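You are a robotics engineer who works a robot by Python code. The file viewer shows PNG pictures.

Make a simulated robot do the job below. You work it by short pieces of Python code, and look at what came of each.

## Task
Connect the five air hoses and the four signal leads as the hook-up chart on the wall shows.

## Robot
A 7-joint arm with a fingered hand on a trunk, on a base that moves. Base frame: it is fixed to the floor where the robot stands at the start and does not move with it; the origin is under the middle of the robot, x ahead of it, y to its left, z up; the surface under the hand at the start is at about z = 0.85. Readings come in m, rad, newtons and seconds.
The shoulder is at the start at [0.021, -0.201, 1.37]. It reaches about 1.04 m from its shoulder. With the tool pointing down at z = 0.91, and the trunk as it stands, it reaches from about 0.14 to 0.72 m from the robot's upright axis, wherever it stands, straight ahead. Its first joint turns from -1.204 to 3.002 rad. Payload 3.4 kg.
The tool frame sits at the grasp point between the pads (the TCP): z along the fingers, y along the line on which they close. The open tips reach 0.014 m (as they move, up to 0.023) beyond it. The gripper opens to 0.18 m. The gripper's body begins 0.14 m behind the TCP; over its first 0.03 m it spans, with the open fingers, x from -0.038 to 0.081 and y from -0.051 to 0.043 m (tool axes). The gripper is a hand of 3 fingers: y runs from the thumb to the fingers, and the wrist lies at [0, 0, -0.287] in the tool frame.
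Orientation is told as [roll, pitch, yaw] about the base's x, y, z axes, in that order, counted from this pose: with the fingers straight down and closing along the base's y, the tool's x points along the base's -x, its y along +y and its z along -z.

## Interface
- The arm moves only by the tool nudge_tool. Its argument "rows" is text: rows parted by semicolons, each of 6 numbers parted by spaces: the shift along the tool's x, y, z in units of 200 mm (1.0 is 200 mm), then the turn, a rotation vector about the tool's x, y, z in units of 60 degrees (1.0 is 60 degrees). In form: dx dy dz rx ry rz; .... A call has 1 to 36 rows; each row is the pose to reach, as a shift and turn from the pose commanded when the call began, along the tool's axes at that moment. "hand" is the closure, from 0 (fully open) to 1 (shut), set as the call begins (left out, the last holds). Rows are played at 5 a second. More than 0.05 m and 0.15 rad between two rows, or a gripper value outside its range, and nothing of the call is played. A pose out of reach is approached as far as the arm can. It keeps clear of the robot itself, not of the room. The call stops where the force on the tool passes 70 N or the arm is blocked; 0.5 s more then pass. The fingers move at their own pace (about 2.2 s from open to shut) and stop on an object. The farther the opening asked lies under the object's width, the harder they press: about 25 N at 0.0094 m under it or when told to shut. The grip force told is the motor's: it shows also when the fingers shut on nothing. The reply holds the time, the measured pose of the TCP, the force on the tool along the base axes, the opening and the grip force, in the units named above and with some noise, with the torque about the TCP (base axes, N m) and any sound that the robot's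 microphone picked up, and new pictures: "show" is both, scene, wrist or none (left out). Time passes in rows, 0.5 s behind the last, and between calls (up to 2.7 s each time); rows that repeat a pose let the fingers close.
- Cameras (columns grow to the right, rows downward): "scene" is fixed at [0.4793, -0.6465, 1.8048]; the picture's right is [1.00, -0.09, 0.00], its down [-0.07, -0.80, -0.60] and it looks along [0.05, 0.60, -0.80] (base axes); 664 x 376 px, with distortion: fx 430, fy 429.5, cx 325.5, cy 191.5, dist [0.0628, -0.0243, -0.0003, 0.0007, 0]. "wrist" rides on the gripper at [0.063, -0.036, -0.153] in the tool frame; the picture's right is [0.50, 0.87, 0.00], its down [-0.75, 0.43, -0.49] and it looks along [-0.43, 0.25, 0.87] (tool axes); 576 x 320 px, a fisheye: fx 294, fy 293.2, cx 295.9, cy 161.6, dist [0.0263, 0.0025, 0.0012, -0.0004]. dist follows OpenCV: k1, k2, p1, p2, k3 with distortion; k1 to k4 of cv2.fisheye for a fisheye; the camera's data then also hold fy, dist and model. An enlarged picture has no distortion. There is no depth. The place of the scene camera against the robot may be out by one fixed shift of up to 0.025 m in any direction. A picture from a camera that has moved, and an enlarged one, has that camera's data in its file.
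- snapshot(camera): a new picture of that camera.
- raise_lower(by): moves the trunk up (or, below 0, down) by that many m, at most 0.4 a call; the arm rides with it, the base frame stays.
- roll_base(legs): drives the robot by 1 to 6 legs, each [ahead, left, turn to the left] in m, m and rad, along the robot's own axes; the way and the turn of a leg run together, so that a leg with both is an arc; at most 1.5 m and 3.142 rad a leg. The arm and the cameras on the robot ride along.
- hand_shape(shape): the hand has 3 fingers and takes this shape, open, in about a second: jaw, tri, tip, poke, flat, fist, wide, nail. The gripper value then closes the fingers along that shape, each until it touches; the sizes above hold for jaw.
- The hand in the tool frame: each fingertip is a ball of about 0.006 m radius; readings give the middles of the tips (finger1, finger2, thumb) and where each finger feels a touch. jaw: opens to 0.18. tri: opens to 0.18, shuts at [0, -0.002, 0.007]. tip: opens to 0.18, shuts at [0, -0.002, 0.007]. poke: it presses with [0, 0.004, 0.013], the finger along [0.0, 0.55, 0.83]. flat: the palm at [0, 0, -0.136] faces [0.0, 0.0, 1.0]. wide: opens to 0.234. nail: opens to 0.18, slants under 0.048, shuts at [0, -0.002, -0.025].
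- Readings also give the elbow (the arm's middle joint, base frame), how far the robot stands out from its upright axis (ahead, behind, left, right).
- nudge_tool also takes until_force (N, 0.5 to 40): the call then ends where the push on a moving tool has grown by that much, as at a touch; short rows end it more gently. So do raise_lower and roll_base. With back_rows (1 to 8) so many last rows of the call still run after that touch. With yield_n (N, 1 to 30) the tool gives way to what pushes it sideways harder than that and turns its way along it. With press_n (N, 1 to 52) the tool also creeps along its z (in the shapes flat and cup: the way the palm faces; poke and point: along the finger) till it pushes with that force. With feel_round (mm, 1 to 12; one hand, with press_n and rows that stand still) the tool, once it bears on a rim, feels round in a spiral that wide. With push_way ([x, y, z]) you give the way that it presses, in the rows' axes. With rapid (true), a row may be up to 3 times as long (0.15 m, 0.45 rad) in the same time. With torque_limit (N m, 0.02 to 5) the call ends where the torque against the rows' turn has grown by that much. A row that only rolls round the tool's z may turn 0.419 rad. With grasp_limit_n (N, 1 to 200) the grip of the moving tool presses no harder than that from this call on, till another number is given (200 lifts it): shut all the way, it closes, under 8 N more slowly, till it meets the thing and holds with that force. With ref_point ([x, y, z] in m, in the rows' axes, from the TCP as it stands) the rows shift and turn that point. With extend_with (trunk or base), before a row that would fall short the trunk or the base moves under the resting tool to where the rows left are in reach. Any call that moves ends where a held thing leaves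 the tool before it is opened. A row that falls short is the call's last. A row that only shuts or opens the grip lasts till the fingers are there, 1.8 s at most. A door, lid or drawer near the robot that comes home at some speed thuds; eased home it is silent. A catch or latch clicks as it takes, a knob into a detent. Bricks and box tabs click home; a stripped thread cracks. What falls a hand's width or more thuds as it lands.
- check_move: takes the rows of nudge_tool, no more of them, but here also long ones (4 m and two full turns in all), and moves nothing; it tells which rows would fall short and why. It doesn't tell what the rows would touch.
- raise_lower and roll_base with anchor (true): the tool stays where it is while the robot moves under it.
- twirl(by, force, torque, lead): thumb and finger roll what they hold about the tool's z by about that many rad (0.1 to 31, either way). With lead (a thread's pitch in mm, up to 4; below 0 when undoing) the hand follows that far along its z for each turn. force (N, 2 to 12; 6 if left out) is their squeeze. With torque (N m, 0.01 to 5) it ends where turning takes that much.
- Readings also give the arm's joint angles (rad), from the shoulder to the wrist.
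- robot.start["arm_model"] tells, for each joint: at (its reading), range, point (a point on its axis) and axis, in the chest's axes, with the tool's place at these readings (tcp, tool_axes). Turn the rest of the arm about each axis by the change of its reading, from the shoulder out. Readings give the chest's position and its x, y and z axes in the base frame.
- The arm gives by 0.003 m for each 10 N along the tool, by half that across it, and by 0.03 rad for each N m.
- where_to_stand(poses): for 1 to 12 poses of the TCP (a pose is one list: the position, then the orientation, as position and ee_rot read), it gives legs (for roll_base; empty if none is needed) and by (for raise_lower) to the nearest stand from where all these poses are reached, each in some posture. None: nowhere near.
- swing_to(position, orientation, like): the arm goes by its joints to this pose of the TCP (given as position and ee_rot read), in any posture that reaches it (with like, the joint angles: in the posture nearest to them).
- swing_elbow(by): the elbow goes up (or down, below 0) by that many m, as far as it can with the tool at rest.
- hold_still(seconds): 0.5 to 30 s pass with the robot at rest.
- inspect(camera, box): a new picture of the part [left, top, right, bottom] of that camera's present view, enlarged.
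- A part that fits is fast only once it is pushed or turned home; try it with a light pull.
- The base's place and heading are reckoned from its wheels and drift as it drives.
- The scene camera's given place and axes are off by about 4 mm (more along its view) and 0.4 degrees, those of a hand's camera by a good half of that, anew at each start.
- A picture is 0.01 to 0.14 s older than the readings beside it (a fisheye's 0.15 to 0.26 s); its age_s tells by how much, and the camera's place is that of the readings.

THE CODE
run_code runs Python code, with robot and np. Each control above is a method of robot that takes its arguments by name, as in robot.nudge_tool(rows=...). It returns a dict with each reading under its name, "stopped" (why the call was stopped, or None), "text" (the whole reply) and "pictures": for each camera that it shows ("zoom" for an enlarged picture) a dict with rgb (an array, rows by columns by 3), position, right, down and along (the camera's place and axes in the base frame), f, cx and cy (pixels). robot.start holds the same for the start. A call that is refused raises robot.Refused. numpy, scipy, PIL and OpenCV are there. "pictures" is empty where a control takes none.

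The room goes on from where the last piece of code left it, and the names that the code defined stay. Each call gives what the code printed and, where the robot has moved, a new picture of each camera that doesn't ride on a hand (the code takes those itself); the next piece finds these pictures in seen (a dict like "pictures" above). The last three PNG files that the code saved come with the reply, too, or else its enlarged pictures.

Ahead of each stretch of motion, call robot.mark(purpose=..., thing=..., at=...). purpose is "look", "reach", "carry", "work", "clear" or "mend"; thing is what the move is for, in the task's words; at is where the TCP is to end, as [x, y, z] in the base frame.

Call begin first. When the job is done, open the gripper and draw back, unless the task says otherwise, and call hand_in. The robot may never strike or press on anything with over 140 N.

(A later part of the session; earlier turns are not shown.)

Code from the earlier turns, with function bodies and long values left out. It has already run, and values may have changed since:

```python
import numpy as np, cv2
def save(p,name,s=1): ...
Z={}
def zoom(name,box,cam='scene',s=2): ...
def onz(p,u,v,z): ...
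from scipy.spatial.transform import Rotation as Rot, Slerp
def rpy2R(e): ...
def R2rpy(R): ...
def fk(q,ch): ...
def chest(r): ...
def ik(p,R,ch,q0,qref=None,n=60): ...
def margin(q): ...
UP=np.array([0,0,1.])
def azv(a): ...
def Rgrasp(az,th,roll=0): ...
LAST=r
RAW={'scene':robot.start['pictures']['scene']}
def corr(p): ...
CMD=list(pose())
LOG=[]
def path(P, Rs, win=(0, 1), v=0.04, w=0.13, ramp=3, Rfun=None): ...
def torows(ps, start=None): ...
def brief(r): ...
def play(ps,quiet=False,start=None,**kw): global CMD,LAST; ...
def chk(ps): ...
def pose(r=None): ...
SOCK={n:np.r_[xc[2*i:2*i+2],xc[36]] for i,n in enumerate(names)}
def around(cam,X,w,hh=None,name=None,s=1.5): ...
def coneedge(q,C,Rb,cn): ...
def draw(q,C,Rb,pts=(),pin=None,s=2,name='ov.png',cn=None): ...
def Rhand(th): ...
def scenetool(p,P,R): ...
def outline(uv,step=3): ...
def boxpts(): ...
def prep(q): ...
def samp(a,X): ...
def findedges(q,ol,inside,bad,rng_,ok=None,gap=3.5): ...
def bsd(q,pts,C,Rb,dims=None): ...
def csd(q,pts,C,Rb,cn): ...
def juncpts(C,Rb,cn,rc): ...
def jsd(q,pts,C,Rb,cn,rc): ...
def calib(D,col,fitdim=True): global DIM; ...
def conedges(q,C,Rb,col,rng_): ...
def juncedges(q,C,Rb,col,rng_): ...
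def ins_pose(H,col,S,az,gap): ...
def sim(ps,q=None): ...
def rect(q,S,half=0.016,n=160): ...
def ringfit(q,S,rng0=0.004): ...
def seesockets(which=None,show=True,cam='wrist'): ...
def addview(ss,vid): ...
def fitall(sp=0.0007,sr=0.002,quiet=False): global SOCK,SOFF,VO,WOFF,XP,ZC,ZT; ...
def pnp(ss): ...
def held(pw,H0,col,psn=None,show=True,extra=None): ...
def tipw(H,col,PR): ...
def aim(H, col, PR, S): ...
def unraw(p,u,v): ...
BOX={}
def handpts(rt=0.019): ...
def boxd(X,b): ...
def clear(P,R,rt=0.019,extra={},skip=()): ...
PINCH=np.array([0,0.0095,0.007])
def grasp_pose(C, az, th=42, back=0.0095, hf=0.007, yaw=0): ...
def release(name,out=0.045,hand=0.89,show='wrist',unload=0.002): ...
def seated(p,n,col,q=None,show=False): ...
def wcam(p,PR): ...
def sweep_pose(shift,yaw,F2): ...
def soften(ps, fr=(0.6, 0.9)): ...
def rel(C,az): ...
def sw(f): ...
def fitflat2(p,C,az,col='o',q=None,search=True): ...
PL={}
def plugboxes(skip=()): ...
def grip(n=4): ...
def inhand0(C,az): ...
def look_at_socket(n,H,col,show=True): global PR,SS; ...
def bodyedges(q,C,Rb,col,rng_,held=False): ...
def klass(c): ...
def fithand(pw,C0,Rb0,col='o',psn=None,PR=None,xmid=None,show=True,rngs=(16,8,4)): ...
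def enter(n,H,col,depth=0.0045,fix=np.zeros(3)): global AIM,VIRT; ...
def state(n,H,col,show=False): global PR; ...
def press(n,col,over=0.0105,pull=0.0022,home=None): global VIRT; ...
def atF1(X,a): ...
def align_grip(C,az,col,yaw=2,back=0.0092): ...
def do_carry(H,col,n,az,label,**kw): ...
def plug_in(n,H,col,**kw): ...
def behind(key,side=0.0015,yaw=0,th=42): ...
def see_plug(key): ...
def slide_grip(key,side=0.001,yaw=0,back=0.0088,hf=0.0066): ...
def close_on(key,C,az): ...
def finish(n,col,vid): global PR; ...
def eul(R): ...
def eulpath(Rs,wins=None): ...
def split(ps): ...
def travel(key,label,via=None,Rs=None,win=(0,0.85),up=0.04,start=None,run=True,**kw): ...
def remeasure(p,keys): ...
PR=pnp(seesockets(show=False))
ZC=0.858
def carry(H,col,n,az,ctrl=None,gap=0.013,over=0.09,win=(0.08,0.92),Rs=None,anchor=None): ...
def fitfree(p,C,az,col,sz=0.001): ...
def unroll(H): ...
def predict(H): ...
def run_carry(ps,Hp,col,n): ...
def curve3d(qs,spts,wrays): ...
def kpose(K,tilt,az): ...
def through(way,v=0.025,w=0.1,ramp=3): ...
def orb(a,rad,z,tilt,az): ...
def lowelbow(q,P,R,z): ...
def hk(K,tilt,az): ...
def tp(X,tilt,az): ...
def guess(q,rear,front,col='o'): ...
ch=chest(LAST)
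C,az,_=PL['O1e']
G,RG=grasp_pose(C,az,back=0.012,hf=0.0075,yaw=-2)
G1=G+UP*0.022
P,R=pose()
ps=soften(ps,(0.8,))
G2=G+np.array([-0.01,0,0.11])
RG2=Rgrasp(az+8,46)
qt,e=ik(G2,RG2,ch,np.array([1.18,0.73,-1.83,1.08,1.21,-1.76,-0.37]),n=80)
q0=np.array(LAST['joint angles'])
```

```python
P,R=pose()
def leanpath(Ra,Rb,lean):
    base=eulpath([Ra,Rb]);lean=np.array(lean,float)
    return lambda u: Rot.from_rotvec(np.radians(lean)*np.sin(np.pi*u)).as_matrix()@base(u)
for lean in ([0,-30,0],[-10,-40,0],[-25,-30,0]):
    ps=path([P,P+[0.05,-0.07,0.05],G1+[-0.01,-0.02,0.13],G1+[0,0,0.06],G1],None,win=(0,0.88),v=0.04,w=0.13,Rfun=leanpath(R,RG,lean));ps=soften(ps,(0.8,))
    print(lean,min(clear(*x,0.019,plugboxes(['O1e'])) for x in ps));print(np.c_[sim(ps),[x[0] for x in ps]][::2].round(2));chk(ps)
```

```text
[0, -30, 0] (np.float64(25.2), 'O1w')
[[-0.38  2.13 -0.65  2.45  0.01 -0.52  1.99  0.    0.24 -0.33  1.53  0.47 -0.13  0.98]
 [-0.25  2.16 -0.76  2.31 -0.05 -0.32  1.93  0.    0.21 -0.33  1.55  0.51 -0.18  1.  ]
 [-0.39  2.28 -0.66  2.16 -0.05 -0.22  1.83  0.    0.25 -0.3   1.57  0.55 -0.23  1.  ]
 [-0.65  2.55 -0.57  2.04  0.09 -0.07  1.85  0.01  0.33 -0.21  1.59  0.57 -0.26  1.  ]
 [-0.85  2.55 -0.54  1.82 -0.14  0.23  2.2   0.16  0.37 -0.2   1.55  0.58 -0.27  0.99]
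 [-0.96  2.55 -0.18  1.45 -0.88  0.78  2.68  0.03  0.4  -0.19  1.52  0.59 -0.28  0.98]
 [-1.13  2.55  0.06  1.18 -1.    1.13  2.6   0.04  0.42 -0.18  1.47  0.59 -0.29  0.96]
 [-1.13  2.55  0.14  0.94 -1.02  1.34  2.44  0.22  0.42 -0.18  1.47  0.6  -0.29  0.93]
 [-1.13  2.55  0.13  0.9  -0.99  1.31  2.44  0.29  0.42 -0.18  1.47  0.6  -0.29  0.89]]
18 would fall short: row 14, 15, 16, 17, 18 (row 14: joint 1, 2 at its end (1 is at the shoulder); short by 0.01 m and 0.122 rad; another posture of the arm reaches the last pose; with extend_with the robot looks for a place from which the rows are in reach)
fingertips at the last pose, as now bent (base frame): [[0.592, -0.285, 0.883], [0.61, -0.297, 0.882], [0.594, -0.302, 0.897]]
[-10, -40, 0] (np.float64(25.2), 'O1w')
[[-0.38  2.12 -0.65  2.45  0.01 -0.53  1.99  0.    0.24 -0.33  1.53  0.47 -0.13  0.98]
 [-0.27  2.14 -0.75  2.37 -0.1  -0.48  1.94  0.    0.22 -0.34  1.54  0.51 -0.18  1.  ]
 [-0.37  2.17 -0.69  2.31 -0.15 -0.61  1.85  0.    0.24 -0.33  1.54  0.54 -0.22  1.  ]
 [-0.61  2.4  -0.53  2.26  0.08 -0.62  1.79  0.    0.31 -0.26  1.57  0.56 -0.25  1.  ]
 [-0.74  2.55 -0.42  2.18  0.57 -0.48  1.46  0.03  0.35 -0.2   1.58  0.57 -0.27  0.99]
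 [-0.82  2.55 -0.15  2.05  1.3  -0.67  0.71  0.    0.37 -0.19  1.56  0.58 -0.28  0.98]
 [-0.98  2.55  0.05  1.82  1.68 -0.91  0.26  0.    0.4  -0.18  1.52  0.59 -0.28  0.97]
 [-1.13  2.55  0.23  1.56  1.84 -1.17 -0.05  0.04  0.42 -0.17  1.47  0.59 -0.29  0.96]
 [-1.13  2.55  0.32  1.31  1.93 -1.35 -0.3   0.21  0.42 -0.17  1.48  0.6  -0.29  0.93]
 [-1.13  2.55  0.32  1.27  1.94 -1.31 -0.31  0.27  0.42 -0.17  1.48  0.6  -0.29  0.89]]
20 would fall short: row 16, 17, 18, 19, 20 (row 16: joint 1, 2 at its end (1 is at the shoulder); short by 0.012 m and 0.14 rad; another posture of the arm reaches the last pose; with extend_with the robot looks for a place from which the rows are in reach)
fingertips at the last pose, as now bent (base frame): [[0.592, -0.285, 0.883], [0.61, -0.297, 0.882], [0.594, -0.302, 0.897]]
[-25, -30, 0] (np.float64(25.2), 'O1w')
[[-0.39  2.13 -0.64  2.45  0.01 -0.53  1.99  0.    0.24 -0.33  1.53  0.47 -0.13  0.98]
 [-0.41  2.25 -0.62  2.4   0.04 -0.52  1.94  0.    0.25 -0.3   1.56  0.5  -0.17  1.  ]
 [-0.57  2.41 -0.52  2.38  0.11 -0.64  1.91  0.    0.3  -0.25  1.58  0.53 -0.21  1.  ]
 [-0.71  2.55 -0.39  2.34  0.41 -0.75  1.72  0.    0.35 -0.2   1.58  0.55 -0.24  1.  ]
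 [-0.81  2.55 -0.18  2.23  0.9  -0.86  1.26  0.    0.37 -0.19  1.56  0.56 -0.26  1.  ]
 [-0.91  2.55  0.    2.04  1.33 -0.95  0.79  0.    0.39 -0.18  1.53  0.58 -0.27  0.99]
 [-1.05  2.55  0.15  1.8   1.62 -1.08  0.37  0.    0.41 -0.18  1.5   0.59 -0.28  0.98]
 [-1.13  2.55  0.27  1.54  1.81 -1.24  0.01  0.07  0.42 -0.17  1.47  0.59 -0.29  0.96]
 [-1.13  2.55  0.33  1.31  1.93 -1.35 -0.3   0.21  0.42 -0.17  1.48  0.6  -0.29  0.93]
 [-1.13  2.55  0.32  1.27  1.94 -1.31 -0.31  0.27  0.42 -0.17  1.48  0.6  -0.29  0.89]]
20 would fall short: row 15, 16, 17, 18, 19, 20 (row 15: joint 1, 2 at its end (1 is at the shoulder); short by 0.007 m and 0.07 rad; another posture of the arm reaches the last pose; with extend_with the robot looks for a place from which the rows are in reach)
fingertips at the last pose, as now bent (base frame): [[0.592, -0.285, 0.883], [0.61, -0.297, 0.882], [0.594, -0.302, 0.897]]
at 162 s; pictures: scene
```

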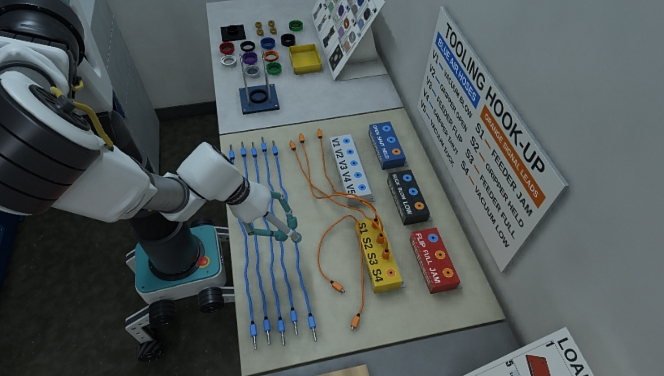

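```python
out=[]
for z_ in (1.02,1.06,1.10):
  for roll,yaw in ((-10,-30),(-25,-25),(-35,-25),(0,-40),(-20,-10),(-40,-28)):
    for qs in ([0.6,1.1,-1.3,1.8,0.5,-1.4,-0.1],[1.0,1.0,-1.7,1.7,0.9,-1.6,-0.1],[0.3,1.3,-1.0,1.9,0.5,-1.4,0.]):
        X=np.array([0.575,-0.275,z_]);Rx=rpy2R(np.radians([roll,0,yaw]));qs=np.array(qs)
        qt,e=ik(X,Rx,ch,qs,qref=qs,n=40)
        if e>0.002 or margin(qt)<0.05: continue
        pts=np.array([fk(q0+(qt-q0)*f,ch)[0] for f in np.linspace(0,1,15)])
        ps=path([X,G1+[0,0,0.07],G1],None,win=(0,0.85),Rfun=eulpath([Rx,RG]));s_=sim(ps,qt)
        out.append((z_,roll,yaw,pts[:,2].min().round(3),pts[:,1].min().round(3),s_[:,7].max().round(4),qt.round(2).tolist(),s_[-1,:7].round(2).tolist()))
for o in out:
    if o[3]>0.93: print(o)
```

```text
(1.02, -10, -30, np.float64(0.976), np.float64(-0.374), np.float64(0.0099), [0.9, 1.32, -0.96, 1.82, 1.34, -1.73, -0.43], [1.02, 0.73, -1.42, 1.07, 0.96, -1.94, -0.45])
(1.02, -10, -30, np.float64(0.976), np.float64(-0.379), np.float64(0.0), [1.27, 1.35, -1.4, 1.82, 1.41, -1.63, -0.41], [1.15, 0.74, -1.68, 1.09, 1.14, -1.85, -0.39])
(1.02, -10, -30, np.float64(0.976), np.float64(-0.37), np.float64(0.0194), [0.7, 1.26, -0.69, 1.81, 1.27, -1.81, -0.45], [1.0, 0.72, -1.39, 1.06, 0.93, -1.95, -0.46])
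(1.02, -25, -25, np.float64(0.965), np.float64(-0.378), np.float64(0.0), [1.28, 1.21, -1.46, 1.79, 1.27, -1.84, -0.39], [1.14, 0.74, -1.67, 1.09, 1.13, -1.86, -0.39])
(1.02, 0, -40, np.float64(0.976), np.float64(-0.369), np.float64(0.0063), [0.87, 1.43, -0.95, 1.84, 1.46, -1.52, -0.32], [1.02, 0.73, -1.43, 1.07, 0.96, -1.94, -0.45])
(1.02, 0, -40, np.float64(0.976), np.float64(-0.377), np.float64(0.0), [1.26, 1.46, -1.39, 1.84, 1.5, -1.46, -0.31], [1.17, 0.74, -1.71, 1.09, 1.17, -1.84, -0.38])
(1.02, 0, -40, np.float64(0.976), np.float64(-0.359), np.float64(0.017), [0.6, 1.39, -0.63, 1.84, 1.42, -1.58, -0.33], [1.01, 0.72, -1.4, 1.06, 0.94, -1.95, -0.46])
(1.02, -20, -10, np.float64(0.976), np.float64(-0.36), np.float64(0.0116), [0.93, 1.27, -1.04, 1.9, 1.16, -1.82, -0.66], [1.02, 0.73, -1.42, 1.07, 0.95, -1.94, -0.45])
(1.02, -20, -10, np.float64(0.976), np.float64(-0.36), np.float64(0.0), [1.28, 1.31, -1.46, 1.9, 1.24, -1.71, -0.62], [1.14, 0.74, -1.65, 1.09, 1.12, -1.86, -0.39])
(1.02, -20, -10, np.float64(0.976), np.float64(-0.357), np.float64(0.0225), [0.74, 1.22, -0.81, 1.89, 1.09, -1.89, -0.7], [1.0, 0.72, -1.39, 1.06, 0.93, -1.95, -0.46])
(1.06, -10, -30, np.float64(0.976), np.float64(-0.377), np.float64(0.0109), [0.96, 1.32, -0.92, 1.83, 1.37, -1.81, -0.43], [1.03, 0.73, -1.44, 1.07, 0.97, -1.93, -0.44])
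(1.06, -10, -30, np.float64(0.976), np.float64(-0.382), np.float64(0.0), [1.32, 1.36, -1.36, 1.83, 1.45, -1.72, -0.41], [1.15, 0.74, -1.68, 1.09, 1.14, -1.86, -0.39])
(1.06, -10, -30, np.float64(0.976), np.float64(-0.372), np.float64(0.0172), [0.76, 1.26, -0.66, 1.83, 1.31, -1.9, -0.45], [1.02, 0.73, -1.43, 1.07, 0.96, -1.94, -0.45])
(1.06, -25, -25, np.float64(0.976), np.float64(-0.38), np.float64(0.0), [1.34, 1.22, -1.43, 1.81, 1.31, -1.92, -0.4], [1.14, 0.74, -1.66, 1.09, 1.13, -1.86, -0.39])
(1.06, 0, -40, np.float64(0.976), np.float64(-0.372), np.float64(0.0064), [0.92, 1.44, -0.91, 1.85, 1.5, -1.61, -0.32], [1.03, 0.73, -1.44, 1.07, 0.97, -1.93, -0.44])
(1.06, 0, -40, np.float64(0.976), np.float64(-0.382), np.float64(0.0), [1.32, 1.46, -1.34, 1.85, 1.54, -1.55, -0.31], [1.16, 0.74, -1.71, 1.09, 1.16, -1.84, -0.38])
(1.06, 0, -40, np.float64(0.976), np.float64(-0.363), np.float64(0.0169), [0.66, 1.4, -0.6, 1.85, 1.46, -1.67, -0.32], [1.02, 0.73, -1.42, 1.07, 0.95, -1.94, -0.45])
(1.06, -20, -10, np.float64(0.976), np.float64(-0.361), np.float64(0.0138), [0.98, 1.28, -1.0, 1.92, 1.2, -1.9, -0.68], [1.03, 0.73, -1.44, 1.07, 0.97, -1.93, -0.44])
(1.06, -20, -10, np.float64(0.976), np.float64(-0.363), np.float64(0.0), [1.33, 1.32, -1.42, 1.92, 1.28, -1.79, -0.64], [1.13, 0.74, -1.65, 1.09, 1.12, -1.87, -0.39])
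(1.1, -10, -30, np.float64(0.976), np.float64(-0.381), np.float64(0.0118), [1.02, 1.32, -0.89, 1.83, 1.41, -1.9, -0.43], [1.04, 0.73, -1.46, 1.07, 0.99, -1.93, -0.44])
(1.1, -10, -30, np.float64(0.976), np.float64(-0.386), np.float64(0.0), [1.38, 1.36, -1.32, 1.84, 1.48, -1.8, -0.42], [1.15, 0.74, -1.67, 1.09, 1.14, -1.86, -0.39])
(1.1, 0, -40, np.float64(0.976), np.float64(-0.376), np.float64(0.0095), [0.98, 1.44, -0.86, 1.85, 1.53, -1.7, -0.31], [1.04, 0.73, -1.46, 1.07, 0.98, -1.93, -0.44])
(1.1, 0, -40, np.float64(0.976), np.float64(-0.387), np.float64(0.0), [1.37, 1.46, -1.3, 1.85, 1.57, -1.65, -0.31], [1.16, 0.74, -1.7, 1.09, 1.15, -1.85, -0.38])
(1.1, 0, -40, np.float64(0.976), np.float64(-0.367), np.float64(0.0164), [0.73, 1.39, -0.56, 1.85, 1.49, -1.77, -0.32], [1.03, 0.73, -1.44, 1.07, 0.97, -1.93, -0.44])
(1.1, -20, -10, np.float64(0.976), np.float64(-0.367), np.float64(0.0), [1.38, 1.32, -1.38, 1.93, 1.32, -1.88, -0.66], [1.13, 0.74, -1.64, 1.09, 1.12, -1.87, -0.39])
at 162 s; pictures: none, as the robot has not moved
```

```python
def swing(X,Rx,like):
    global LAST,CMD
    r=robot.swing_to(position=np.round(X,4).tolist(),orientation=np.round(R2rpy(Rx),4).tolist(),like=np.round(like,3).tolist());LAST=r;LOG.append(r);CMD=[np.array(X,float),Rx];brief(r);return r
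X=np.array([0.578,-0.278,1.02]);Rx=rpy2R(np.radians([-23,0,-22]));qs=np.array([1.28,1.24,-1.46,1.82,1.26,-1.8,-0.45]);qt,e=ik(X,Rx,ch,qs,qref=qs,n=40)
print(qt,np.array([fk(q0+(qt-q0)*f,ch)[0] for f in np.linspace(0,1,9)]).round(3))
robot.mark(purpose='reach',thing='signal lead plug for S4',at=G.round(4).tolist())
r=swing(X,Rx,qt)
P,R=pose()
ps=path([P,G1+[0,0,0.07],G1],None,win=(0,0.85),v=0.035,Rfun=eulpath([R,RG]));ps=soften(ps,(0.8,))
t=robot.check_move(rows=torows(ps)[0])['text'];print(t)
if 'every row' in t:
    r=play(ps,hand=0.865,show='wrist');save(r['pictures']['wrist'],'w.png',1.5);print(r['elbow'])
    see_plug('O1e')
```

```text
[ 1.2824  1.2392 -1.4562  1.8057  1.2686 -1.7988 -0.4521] [[ 0.463 -0.113  0.976]
 [ 0.521 -0.209  0.998]
 [ 0.545 -0.291  1.009]
 [ 0.549 -0.348  1.005]
 [ 0.546 -0.374  0.99 ]
 [ 0.547 -0.373  0.975]
 [ 0.553 -0.35   0.971]
 [ 0.564 -0.316  0.984]
 [ 0.578 -0.278  1.02 ]]
time: 166.4 | position: [0.5789, -0.2788, 1.0198] | ee_rot: [-0.397, 0.001, -0.382] | force: [0.8, -0.1, 0.2] | torque: [-0.01, -0.02, 0.02] | width: 0.0139 | gripper_force: 0.0 | fingertips: [[0.0108, 0.0061, 0.0075], [-0.0106, 0.0053, 0.0076], [0.0, -0.0127, 0.0065]] | joint angles: [1.234, 1.237, -1.389, 1.831, 1.257, -1.829, -0.435]
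every row is in reach
fingertips at the last pose, as now bent (base frame): [[0.592, -0.287, 0.883], [0.611, -0.299, 0.883], [0.594, -0.304, 0.897]]
time: 168.9 | position: [0.6032, -0.2914, 0.8923] | ee_rot: [-0.841, 0.003, -0.586] | force: [0.8, 0.8, -0.3] | torque: [0.01, 0.0, 0.03] | width: 0.0257 | gripper_force: 0.0 | fingertips: [[0.0158, 0.0079, 0.0066], [-0.0157, 0.0091, 0.0069], [0.0, -0.0188, 0.0078]] | joint angles: [1.108, 0.75, -1.597, 1.121, 1.087, -1.902, -0.377] | joints allow a turn about the tool's z of: [3.491, -2.618]
  n 8 err [-0.6597  0.1183 -0.6487] [-0.1729  0.2167 -0.0705] stopped None
[0.3899, -0.2115, 1.227]
g1 3.63 times; it has an f, cx and cy of its own 1068.1 271.4 373.7 (576, 576, 3)
moved [0.5 1.4] az -121.9 rms 0.7 81 [[-9.9, -16.2, 30.3], [-9.5, 15.3, 29.2], [9.2, -0.9, 49.4]]
at 169 s; pictures: scene, w.png, g1.png
```

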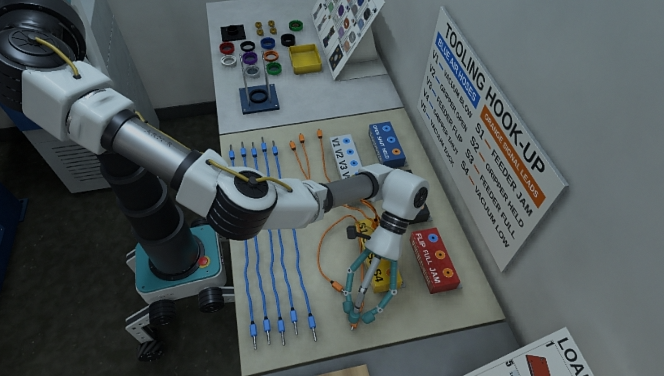

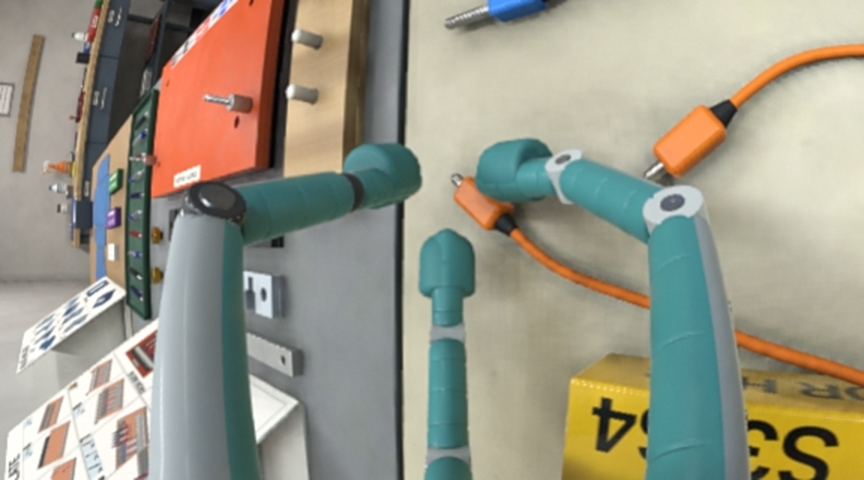

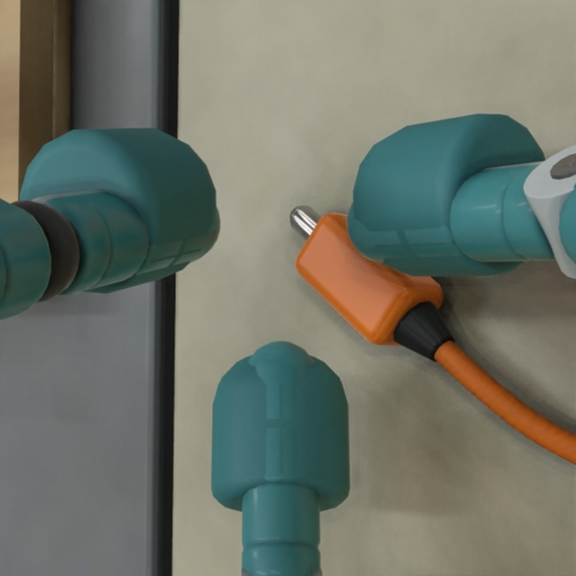

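```python
C,az,col=PL['O1e'];G,RG=grasp_pose(C,az,42,back=0.0083,hf=0.0066,yaw=-0.5);P,R=pose()
ps=soften(path([P,G+UP*0.008,G],[R,RG],v=0.009,w=0.1,ramp=2),(0.8,))
r=play(ps,quiet=True,show='wrist');print(r['force'],r.get('touch'),r['stopped'])
zoom('g1',[235,85,365,215],'wrist',1.0);C2,az2,e,n=fitflat2(Z['g1'],C,az,col);T=rel(C2,az2);print('flank',T.tolist(),'az',round(az2,1),e,n)
m=(T[0]+T[1])/2
if -9.5<m[0]<-5.5 and abs(m[1])<2.5 and m[2]<7.8 and abs(T[0,0]-T[1,0])<4: H=close_on('O1e',C2,az2)
```

```text
[-0.5, 0.0, 0.7] None None
g1 4.27 times; it has an f, cx and cy of its own 1255.4 269.0 340.8 (576, 576, 3)
flank [[-6.3, -16.1, 10.0], [-6.7, 15.4, 8.9], [12.5, -0.4, 29.1]] az -122.0 0.55 150
at 170 s; pictures: scene, g1.png
```

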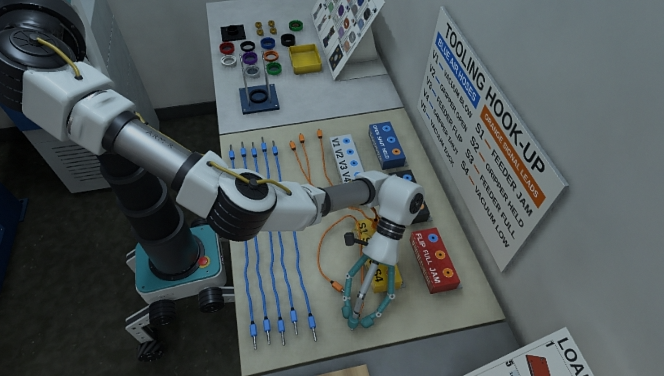

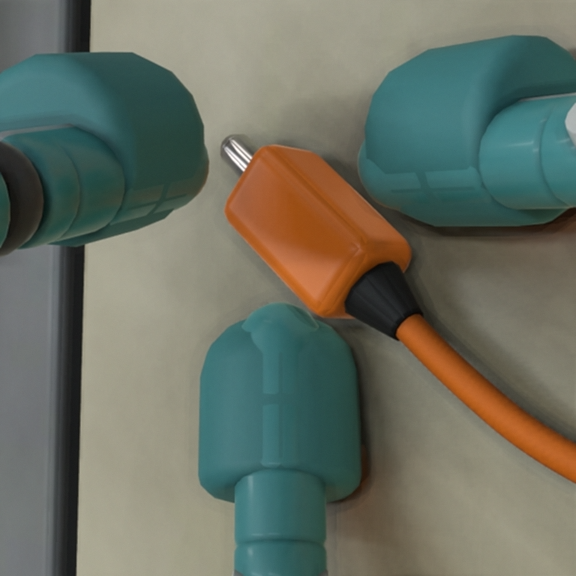

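```python
print(PINCH)
for i in range(3): print(rel(C2,az2).tolist())
print(LAST['position'],G,CMD[0])
```

```text
[0.     0.0095 0.007 ]
[[-6.3, -16.1, 10.0], [-6.7, 15.4, 8.9], [12.5, -0.4, 29.1]]
[[-6.3, -16.1, 10.0], [-6.7, 15.4, 8.9], [12.5, -0.4, 29.1]]
[[-6.3, -16.1, 10.0], [-6.7, 15.4, 8.9], [12.5, -0.4, 29.1]]
[0.6006, -0.2933, 0.8699] [ 0.6019 -0.293   0.8693] [ 0.6013 -0.2941  0.8701]
at 170 s; pictures: none, as the robot has not moved
```

```python
P,R=pose();print(P)
d=-UP*0.002-azv(az2)*0.0012
r=play([(P+d,R)],quiet=True);print(r['force'],r.get('touch'),rel(C2,az2).tolist())
H=close_on('O1e',C2,az2)
```

```text
[ 0.6019 -0.2943  0.8713]
[-0.5, -0.1, 1.5] [[0.0136, 0.0116, 0.0145], [-0.0141, 0.0115, 0.0131], None] [[-8.0, -14.7, 5.9], [-7.7, 17.6, 5.8], [11.4, 1.8, 26.0]]
grip 13.4 0.0073 [-0.1, -0.3, 3.1] [[0.0084, 0.0044, 0.0074], [-0.0057, 0.0054, 0.006], [0.0013, -0.0028, 0.0096]]
g2 6.26 times; it has an f, cx and cy of its own 1841.8 261.5 395.6 (576, 576, 3)
C [ 1.3  2.8 11.8] th 41.0 yaw -0.6 roll 0.2 tip [  1.1 -11.6  28.4] rms 0.36 32 54 26 0
depth votes [2.4 2.  0.5] -> 1.3 C [ 0.8  3.2 13. ] tips [[-5.7, -10.2, 1.8], [-5.2, 10.7, 2.4], [0.8, 0.9, 11.1]]
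at 173 s; pictures: scene, g2.png
```

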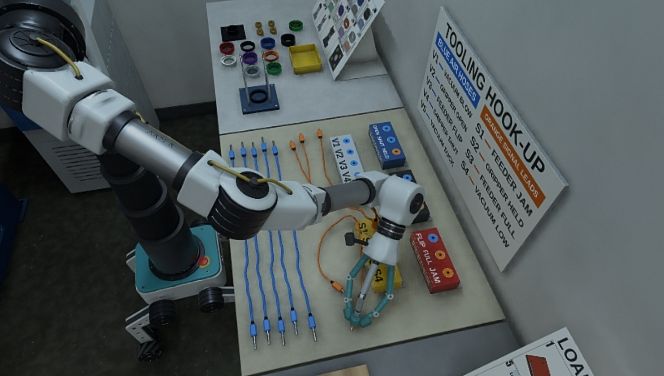

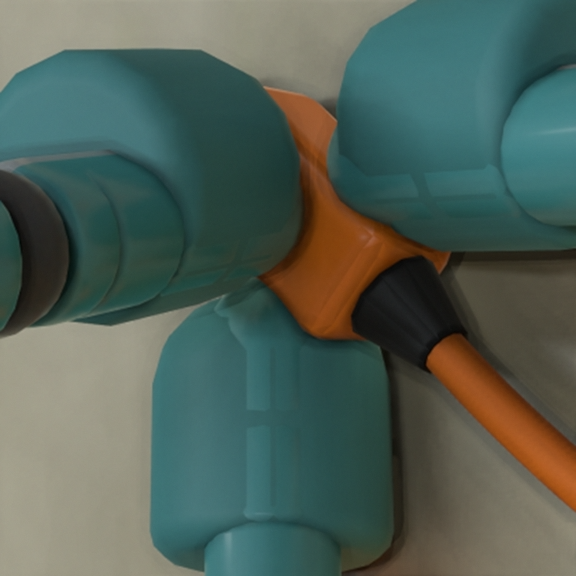

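```python
Hp=predict(H);P,R=pose()
ps=carry(Hp,'o','S4',88,ctrl=[P+UP*0.11],over=0.09,win=(0.1,0.92))
print(np.c_[sim(ps),[x[0] for x in ps]][::2].round(2));t=robot.check_move(rows=torows(ps)[0])['text'];print(t)
if 'every row' in t: H=run_carry(ps,Hp,'o','S4')
```

```text
17 min clearance (np.float64(19.1), 'plug S3') end (np.float64(23.3), 'S')
[[ 1.09  0.73 -1.61  1.06  1.07 -1.86 -0.42  0.    0.4  -0.2   1.22  0.6  -0.29  0.88]
 [ 1.16  0.86 -1.54  1.29  1.1  -1.9  -0.42  0.    0.38 -0.24  1.26  0.62 -0.28  0.94]
 [ 1.18  1.01 -1.44  1.48  1.16 -1.78 -0.48  0.    0.35 -0.28  1.28  0.63 -0.27  0.96]
 [ 1.18  1.13 -1.36  1.56  1.27 -1.63 -0.61  0.    0.32 -0.32  1.3   0.64 -0.26  0.97]
 [ 1.16  1.21 -1.28  1.55  1.43 -1.47 -0.8   0.    0.3  -0.33  1.31  0.66 -0.25  0.98]
 [ 1.13  1.23 -1.21  1.43  1.65 -1.37 -1.06  0.    0.29 -0.34  1.31  0.67 -0.24  0.98]
 [ 1.09  1.16 -1.14  1.18  1.88 -1.39 -1.38  0.    0.31 -0.33  1.3   0.68 -0.23  0.98]
 [ 1.08  0.99 -1.07  0.8   1.98 -1.49 -1.67  0.    0.35 -0.28  1.27  0.69 -0.22  0.95]
 [ 1.07  0.97 -1.07  0.76  1.98 -1.49 -1.7   0.    0.36 -0.28  1.26  0.69 -0.22  0.93]]
every row is in reach
fingertips at the last pose, as now bent (base frame): [[0.681, -0.207, 0.931], [0.702, -0.207, 0.931], [0.692, -0.216, 0.926]]
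time: 178.3 | position: [0.6912, -0.2149, 0.9345] | ee_rot: [0.655, 0.01, -0.034] | force: [0.3, 0.2, -0.2] | torque: [-0.02, 0.0, 0.03] | width: 0.0055 | gripper_force: 16.3 | fingertips: [[0.0102, 0.0065, 0.0073], [-0.01, 0.0063, 0.0072], [0.0, -0.0015, 0.0069]] | touch: [[0.0074, 0.0056, 0.0069], [-0.0064, 0.0063, 0.0067], [0.0007, 0.002, 0.0078]] | joint angles: [1.061, 1.016, -1.1, 0.871, 2.007, -1.449, -1.644] | joints allow a turn about the tool's z of: [4.887, -1.222]
  n 17 err [-2.1133  2.3653  1.5294] [0.3155 0.0832 0.0795] stopped None
g2 6.26 times; it has an f, cx and cy of its own 1841.8 261.5 395.6 (576, 576, 3)
Traceback (most recent call last):
  File "code109", line 5, in <module>
    if 'every row' in t: H=run_carry(ps,Hp,'o','S4')
                           ~~~~~~~~~^^^^^^^^^^^^^^^^
  File "code78", line 9, in run_carry
    H=look_at_socket(n,Hp,col);around('scene',SOCK[n]+UP*0.03,90,name='h2',s=1.5);return H
  File "code58", line 12, in look_at_socket
    SS=seesockets(show=False);PR=pnp(SS);H=held(Z['g2'],H,col,show=show);t,d=tipw(H,col,PR);print('tip-'+n,((t-SOCK[n])*1000).round(1),'dir',d.round(3));return H
  File "code45", line 22, in seesockets
    S=SOCK[n];dist=np.linalg.norm(S-qr['position'])
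      ~~~~^^^
KeyError: 'save'
at 178 s; pictures: scene, w.png, g2.png
```

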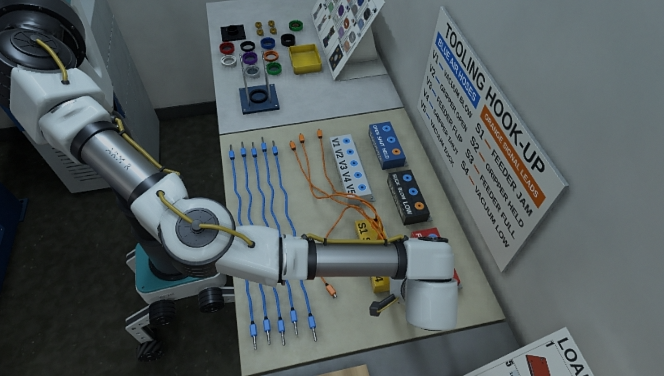

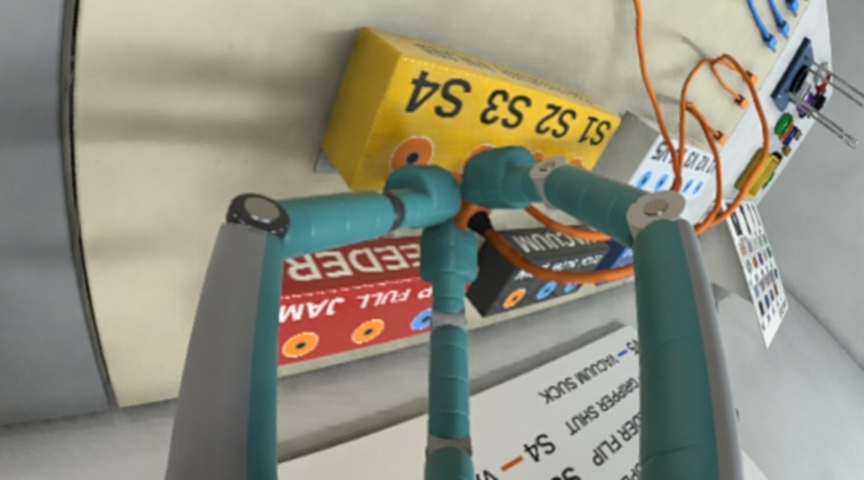

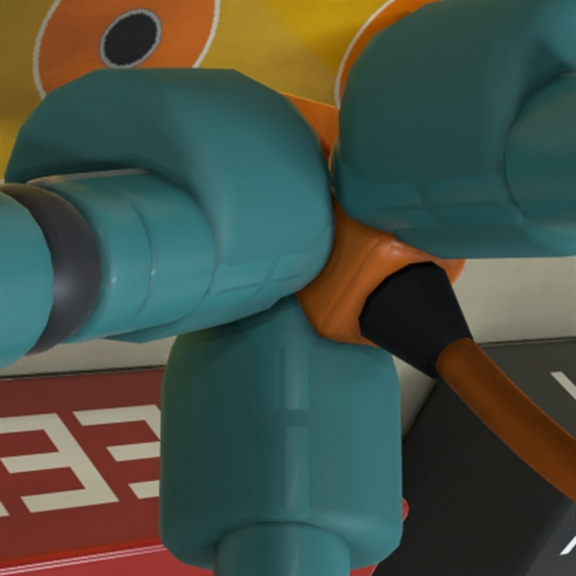

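```python
names=list(SOCK)
H=look_at_socket('S4',Hp,'o')
```

```text
g2 6.26 times; it has an f, cx and cy of its own 1841.8 261.5 395.6 (576, 576, 3)
pnp [-1.1 -0.1 -1.  -0.8  0.9 -0. ] rms 0.39 ['V5', 'LOW', 'S1', 'S3', 'S4', 'FLIP', 'FULL', 'JAM'] dP [ 0.  -1.4  0. ]
C [ 1.8  4.3 11.1] th 36.6 yaw -0.5 roll -0.0 tip [ 1.6 -8.8 28.8] rms 0.66 27 91 25 0
depth votes [2.4 5.1 4.1] -> 4.0 C [ 0.4  5.4 14.7] tips [[-6.6, -9.7, 3.5], [-6.4, 10.5, 3.8], [-2.1, 0.4, 10.2]]
tip-S4 [-1.7  2.6 13.5] dir [-0.001  0.017 -1.   ]
at 178 s; pictures: g2.png, ov.png
```

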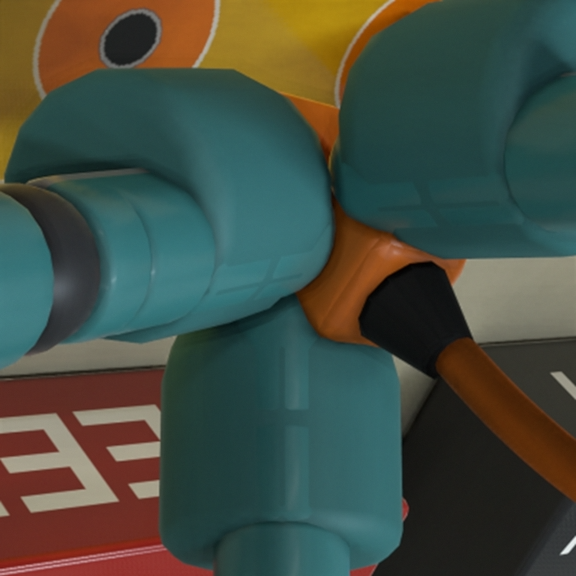

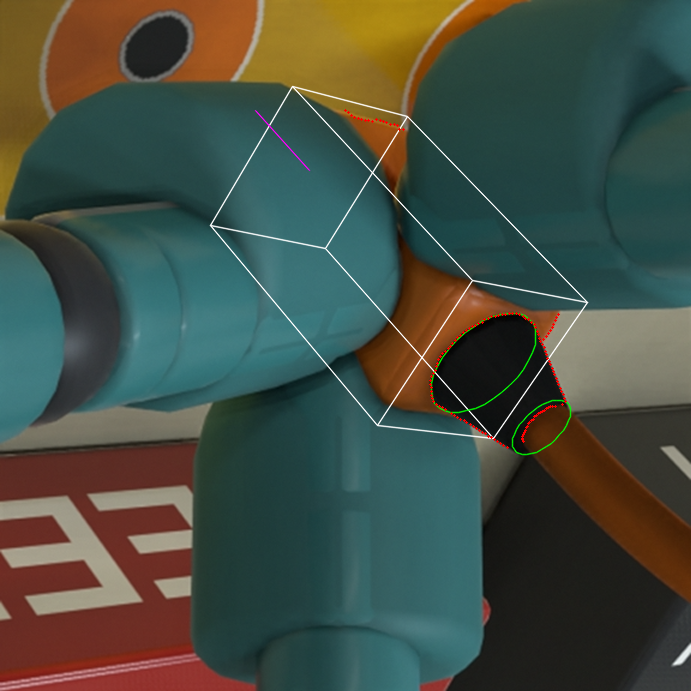

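```python
H3,good=plug_in('S4',H,'o');print(good)
if good: finish('S4','o','v11')
```

```text
enter: force [1.2, -1.0, 4.1] was [ 0.3  0.2 -0.2] heard None stopped None
g2 6.26 times; it has an f, cx and cy of its own 1841.8 261.5 395.6 (576, 576, 3)
pnp [-0.3 -0.2 -1.3 -1.   2.6  1.6] rms 0.46 ['V5', 'BLOW', 'LOW', 'S4', 'FULL', 'JAM'] dP [-0.7 -0.7  0.8]
C [ 1.2  5.5 12.5] th 35.6 yaw -0.7 roll 2.4 tip [ 0.9 -7.4 30.4] rms 0.53 19 96 25 0
depth votes [2.4 3.6 0.5] -> 1.7 C [ 0.6  5.9 14. ] tips [[-6.2, -9.6, 3.0], [-5.6, 10.8, 3.2], [-3.4, 1.4, 11.2]]
tip-S4 [-0.   0.  -2.3] dir [ 0.001  0.023 -1.   ]
press+pull: force [0.0, 0.6, -4.1] None heard snap stopped None grip 16.1
g2 6.26 times; it has an f, cx and cy of its own 1841.8 261.5 395.6 (576, 576, 3)
pnp [-0.7 -1.   0.4 -0.4  1.8  1.8] rms 0.30 ['V5', 'BLOW', 'LOW', 'S4', 'FULL', 'JAM'] dP [-0.4 -0.1 -1. ]
C [ 1.7  5.8 12.3] th 38.0 yaw 0.9 roll 0.9 tip [ 2.  -7.7 29.6] rms 0.42 6 96 26 0
depth votes [2.4 4.2 1.9] -> 2.6 C [ 0.8  6.6 14.6] tips [[-6.6, -9.6, 4.4], [-6.2, 10.8, 3.7], [-3.2, 1.0, 10.9]]
tip-S4 [-0.7 -0.  -9.3] dir [-0.03  -0.024 -0.999]
True
time: 183.8 | position: [0.6933, -0.2436, 0.9754] | ee_rot: [0.637, 0.012, -0.036] | force: [0.2, -0.3, 0.3] | torque: [-0.04, -0.02, 0.0] | width: 0.0184 | gripper_force: 0.1 | fingertips: [[0.0134, 0.0087, 0.0069], [-0.0138, 0.0079, 0.007], [-0.0002, -0.0159, 0.0089]] | joint angles: [1.129, 1.04, -1.089, 0.841, 1.977, -1.536, -1.641] | joints allow a turn about the tool's z of: [4.712, -1.222]
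  n 7 err [-0.6801  1.7395  0.4511] [ 0.0539 -0.0369  0.0184] stopped None
pnp [-0.2 -0.7 -0.4 -0.4 -0.1 -0. ] rms 0.28 ['S1', 'S2', 'S3', 'S4', 'FULL', 'JAM'] dP [-0.6 -0.4 -0.3]
S4 gap under plug mm 0.4 xy [ 0. -0.] edge pts 161
at 184 s; pictures: scene, g2.png
```

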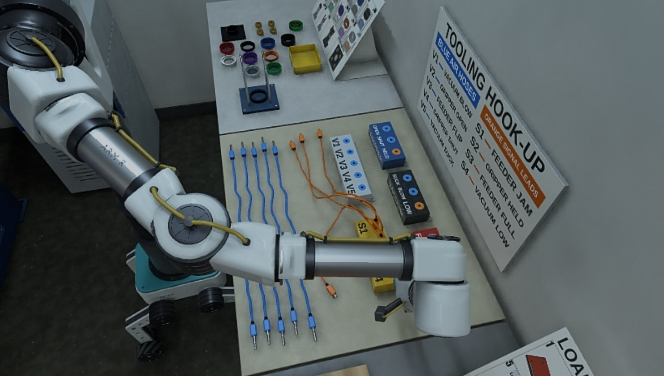

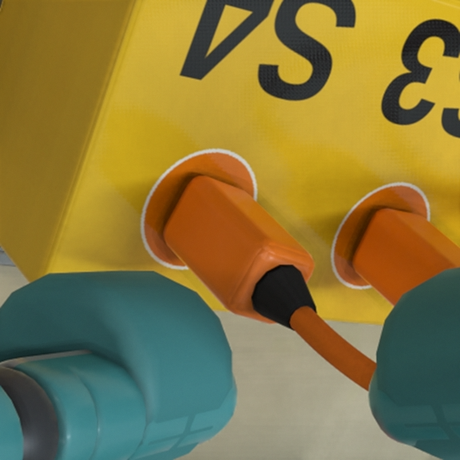

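```python
z=zoom('z1',[280,180,420,320],'scene',2)
w=robot.snapshot(camera='wrist')['pictures']['wrist'];save(w,'w.png',2)
PL['O1w']=(onz(corr(RAW['scene']),332,292,ZC)[:2],-50,'o')
around('scene',np.r_[PL['O1w'][0],ZC],70,name='h1',s=1)
remeasure(Z['h1'],['O1w'])
```

```text
z1 2.70 times; it has an f, cx and cy of its own 1161.1 266.1 31.1 (377, 664, 3)
O1w [ 0.5517 -0.2202] -60.6 0.28 80 moved [-1.5  5.4]
at 184 s; pictures: z1.png, w.png, h1.png
```

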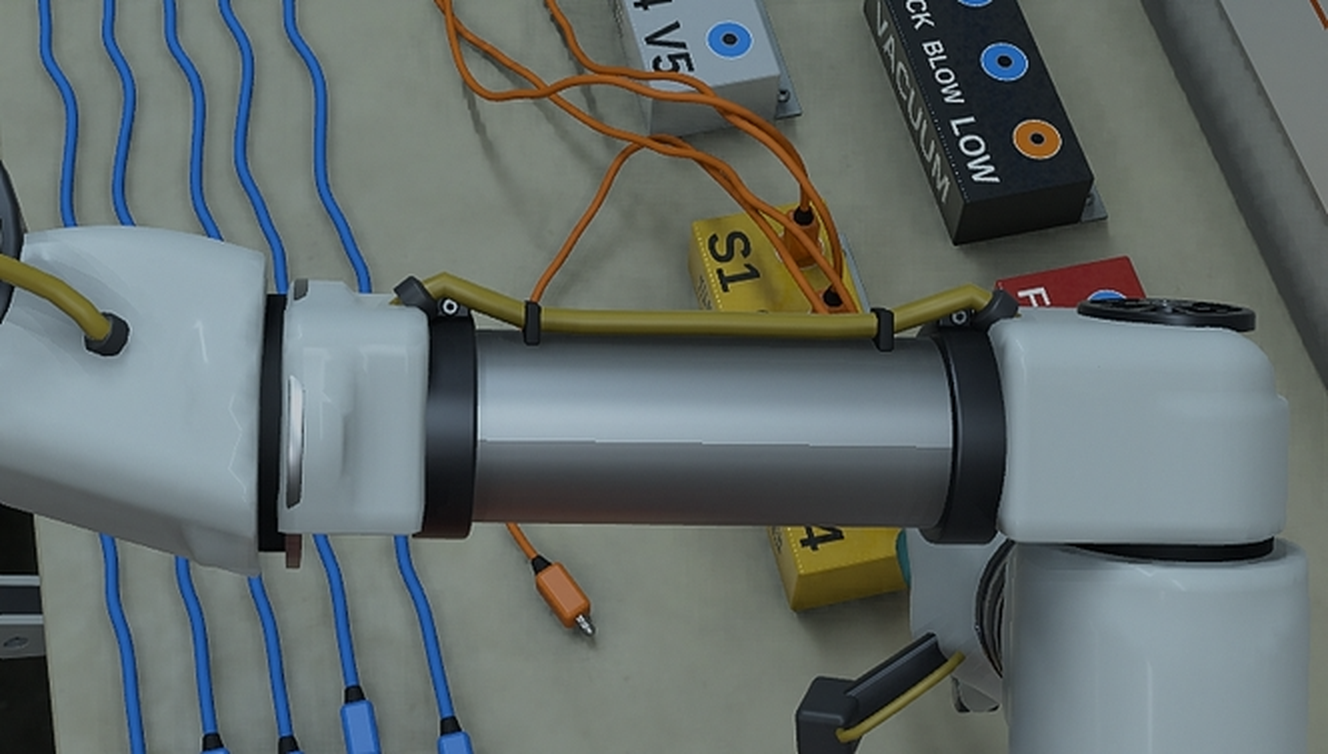

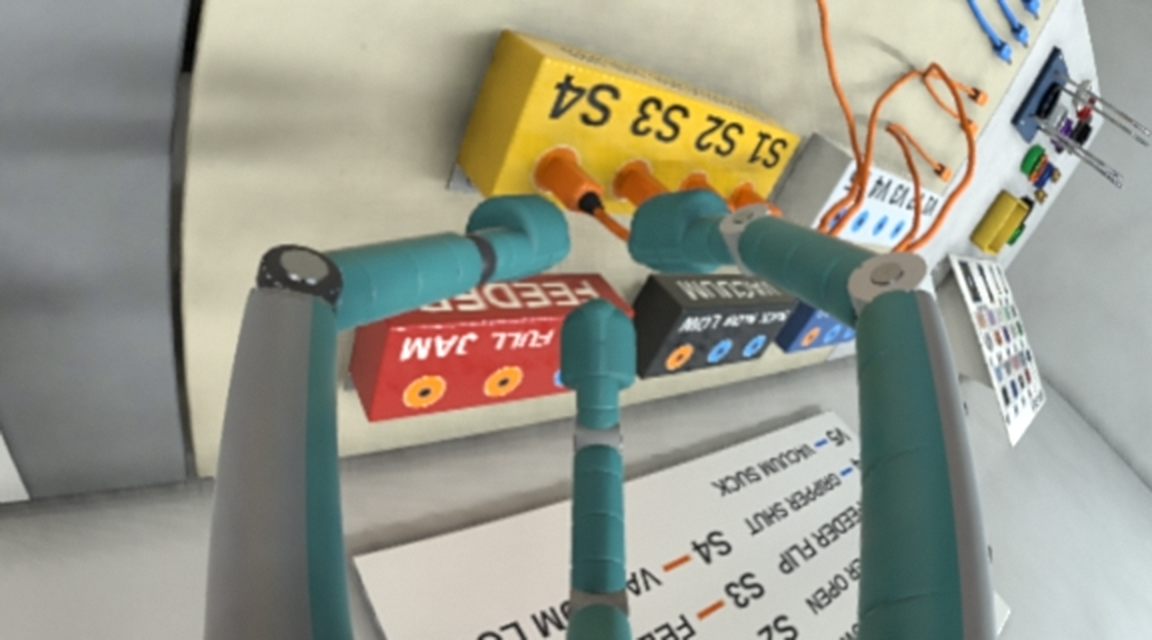

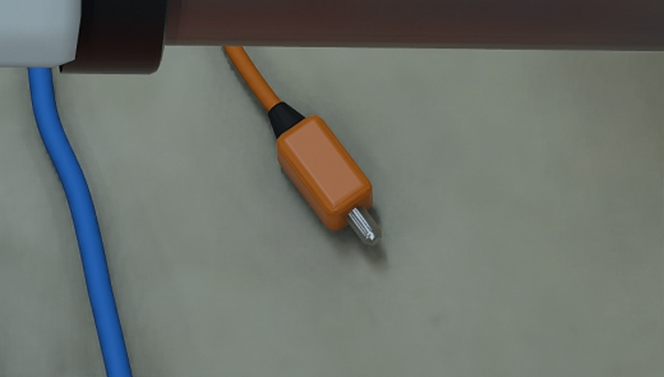

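```python
z=zoom('z1',[330,188,392,232],'scene',2)
z=zoom('z2',[385,20,495,140],'wrist',1.5)
```

```text
z1 8.56 times; it has an f, cx and cy of its own 3681.5 28.5 29.6 (377, 664, 3)
z2 3.54 times; it has an f, cx and cy of its own 1039.7 -324.9 648.3 (576, 576, 3)
at 184 s; pictures: z1.png, z2.png
```

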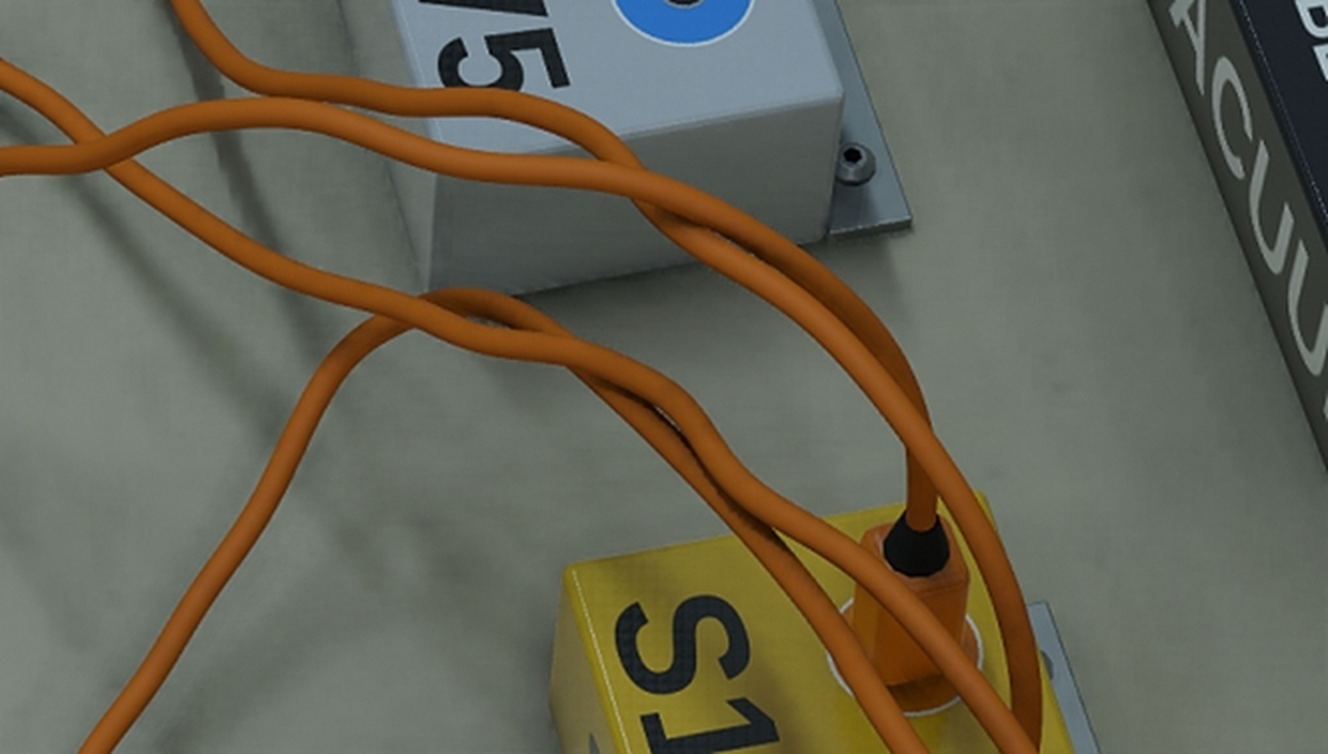

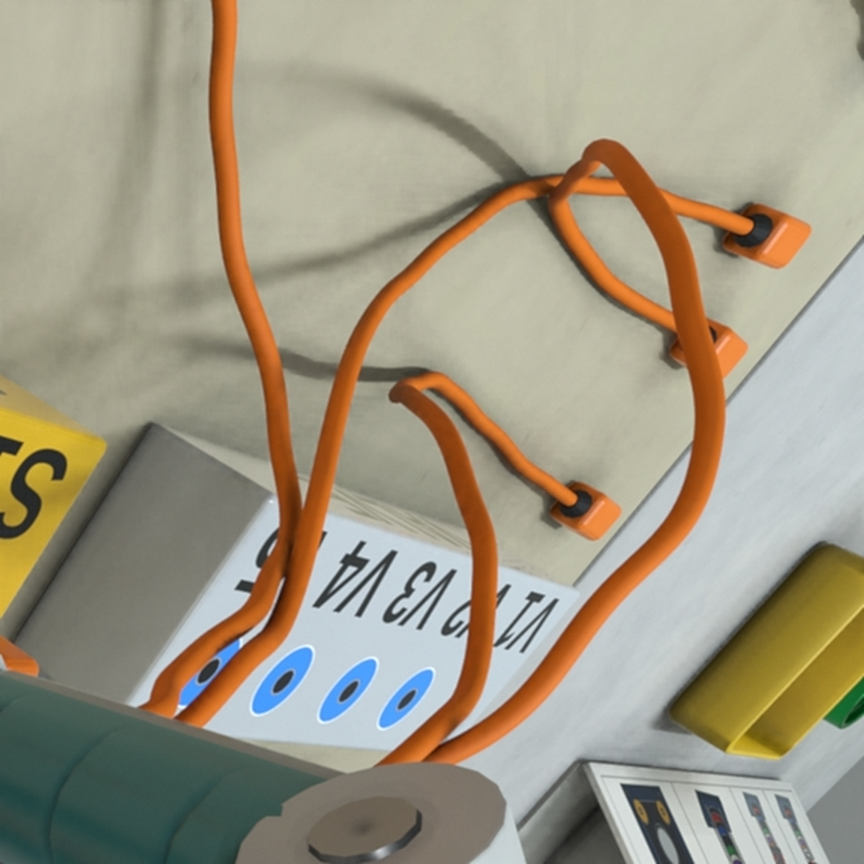

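```python
ok=travel('O1w','signal lead plug for LOW',via=[np.array([0.62,-0.28,1.04])],start=PR,side=0.0,up=0.03)
save(LAST['pictures']['wrist'],'w.png',1.5);print(ok)
```

```text
descend 19 mm behind (np.float64(60.6), 'B4n')
16 min clearance (np.float64(53.0), 'plug S4')
[0.9, 0.8, 0.5] None [0.848, 1.072, -1.728, 2.047, 0.309, -1.759, -0.627] [0.2965, -0.3134, 1.2235] None
g1 3.63 times; it has an f, cx and cy of its own 1068.1 271.4 373.7 (576, 576, 3)
moved [0.3 0. ] az -61.2 rms 0.79 98 [[-17.3, -16.1, 6.2], [-18.1, 15.3, 8.2], [1.4, -0.0, 26.7]]
True
at 188 s; pictures: scene, g1.png, w.png
```

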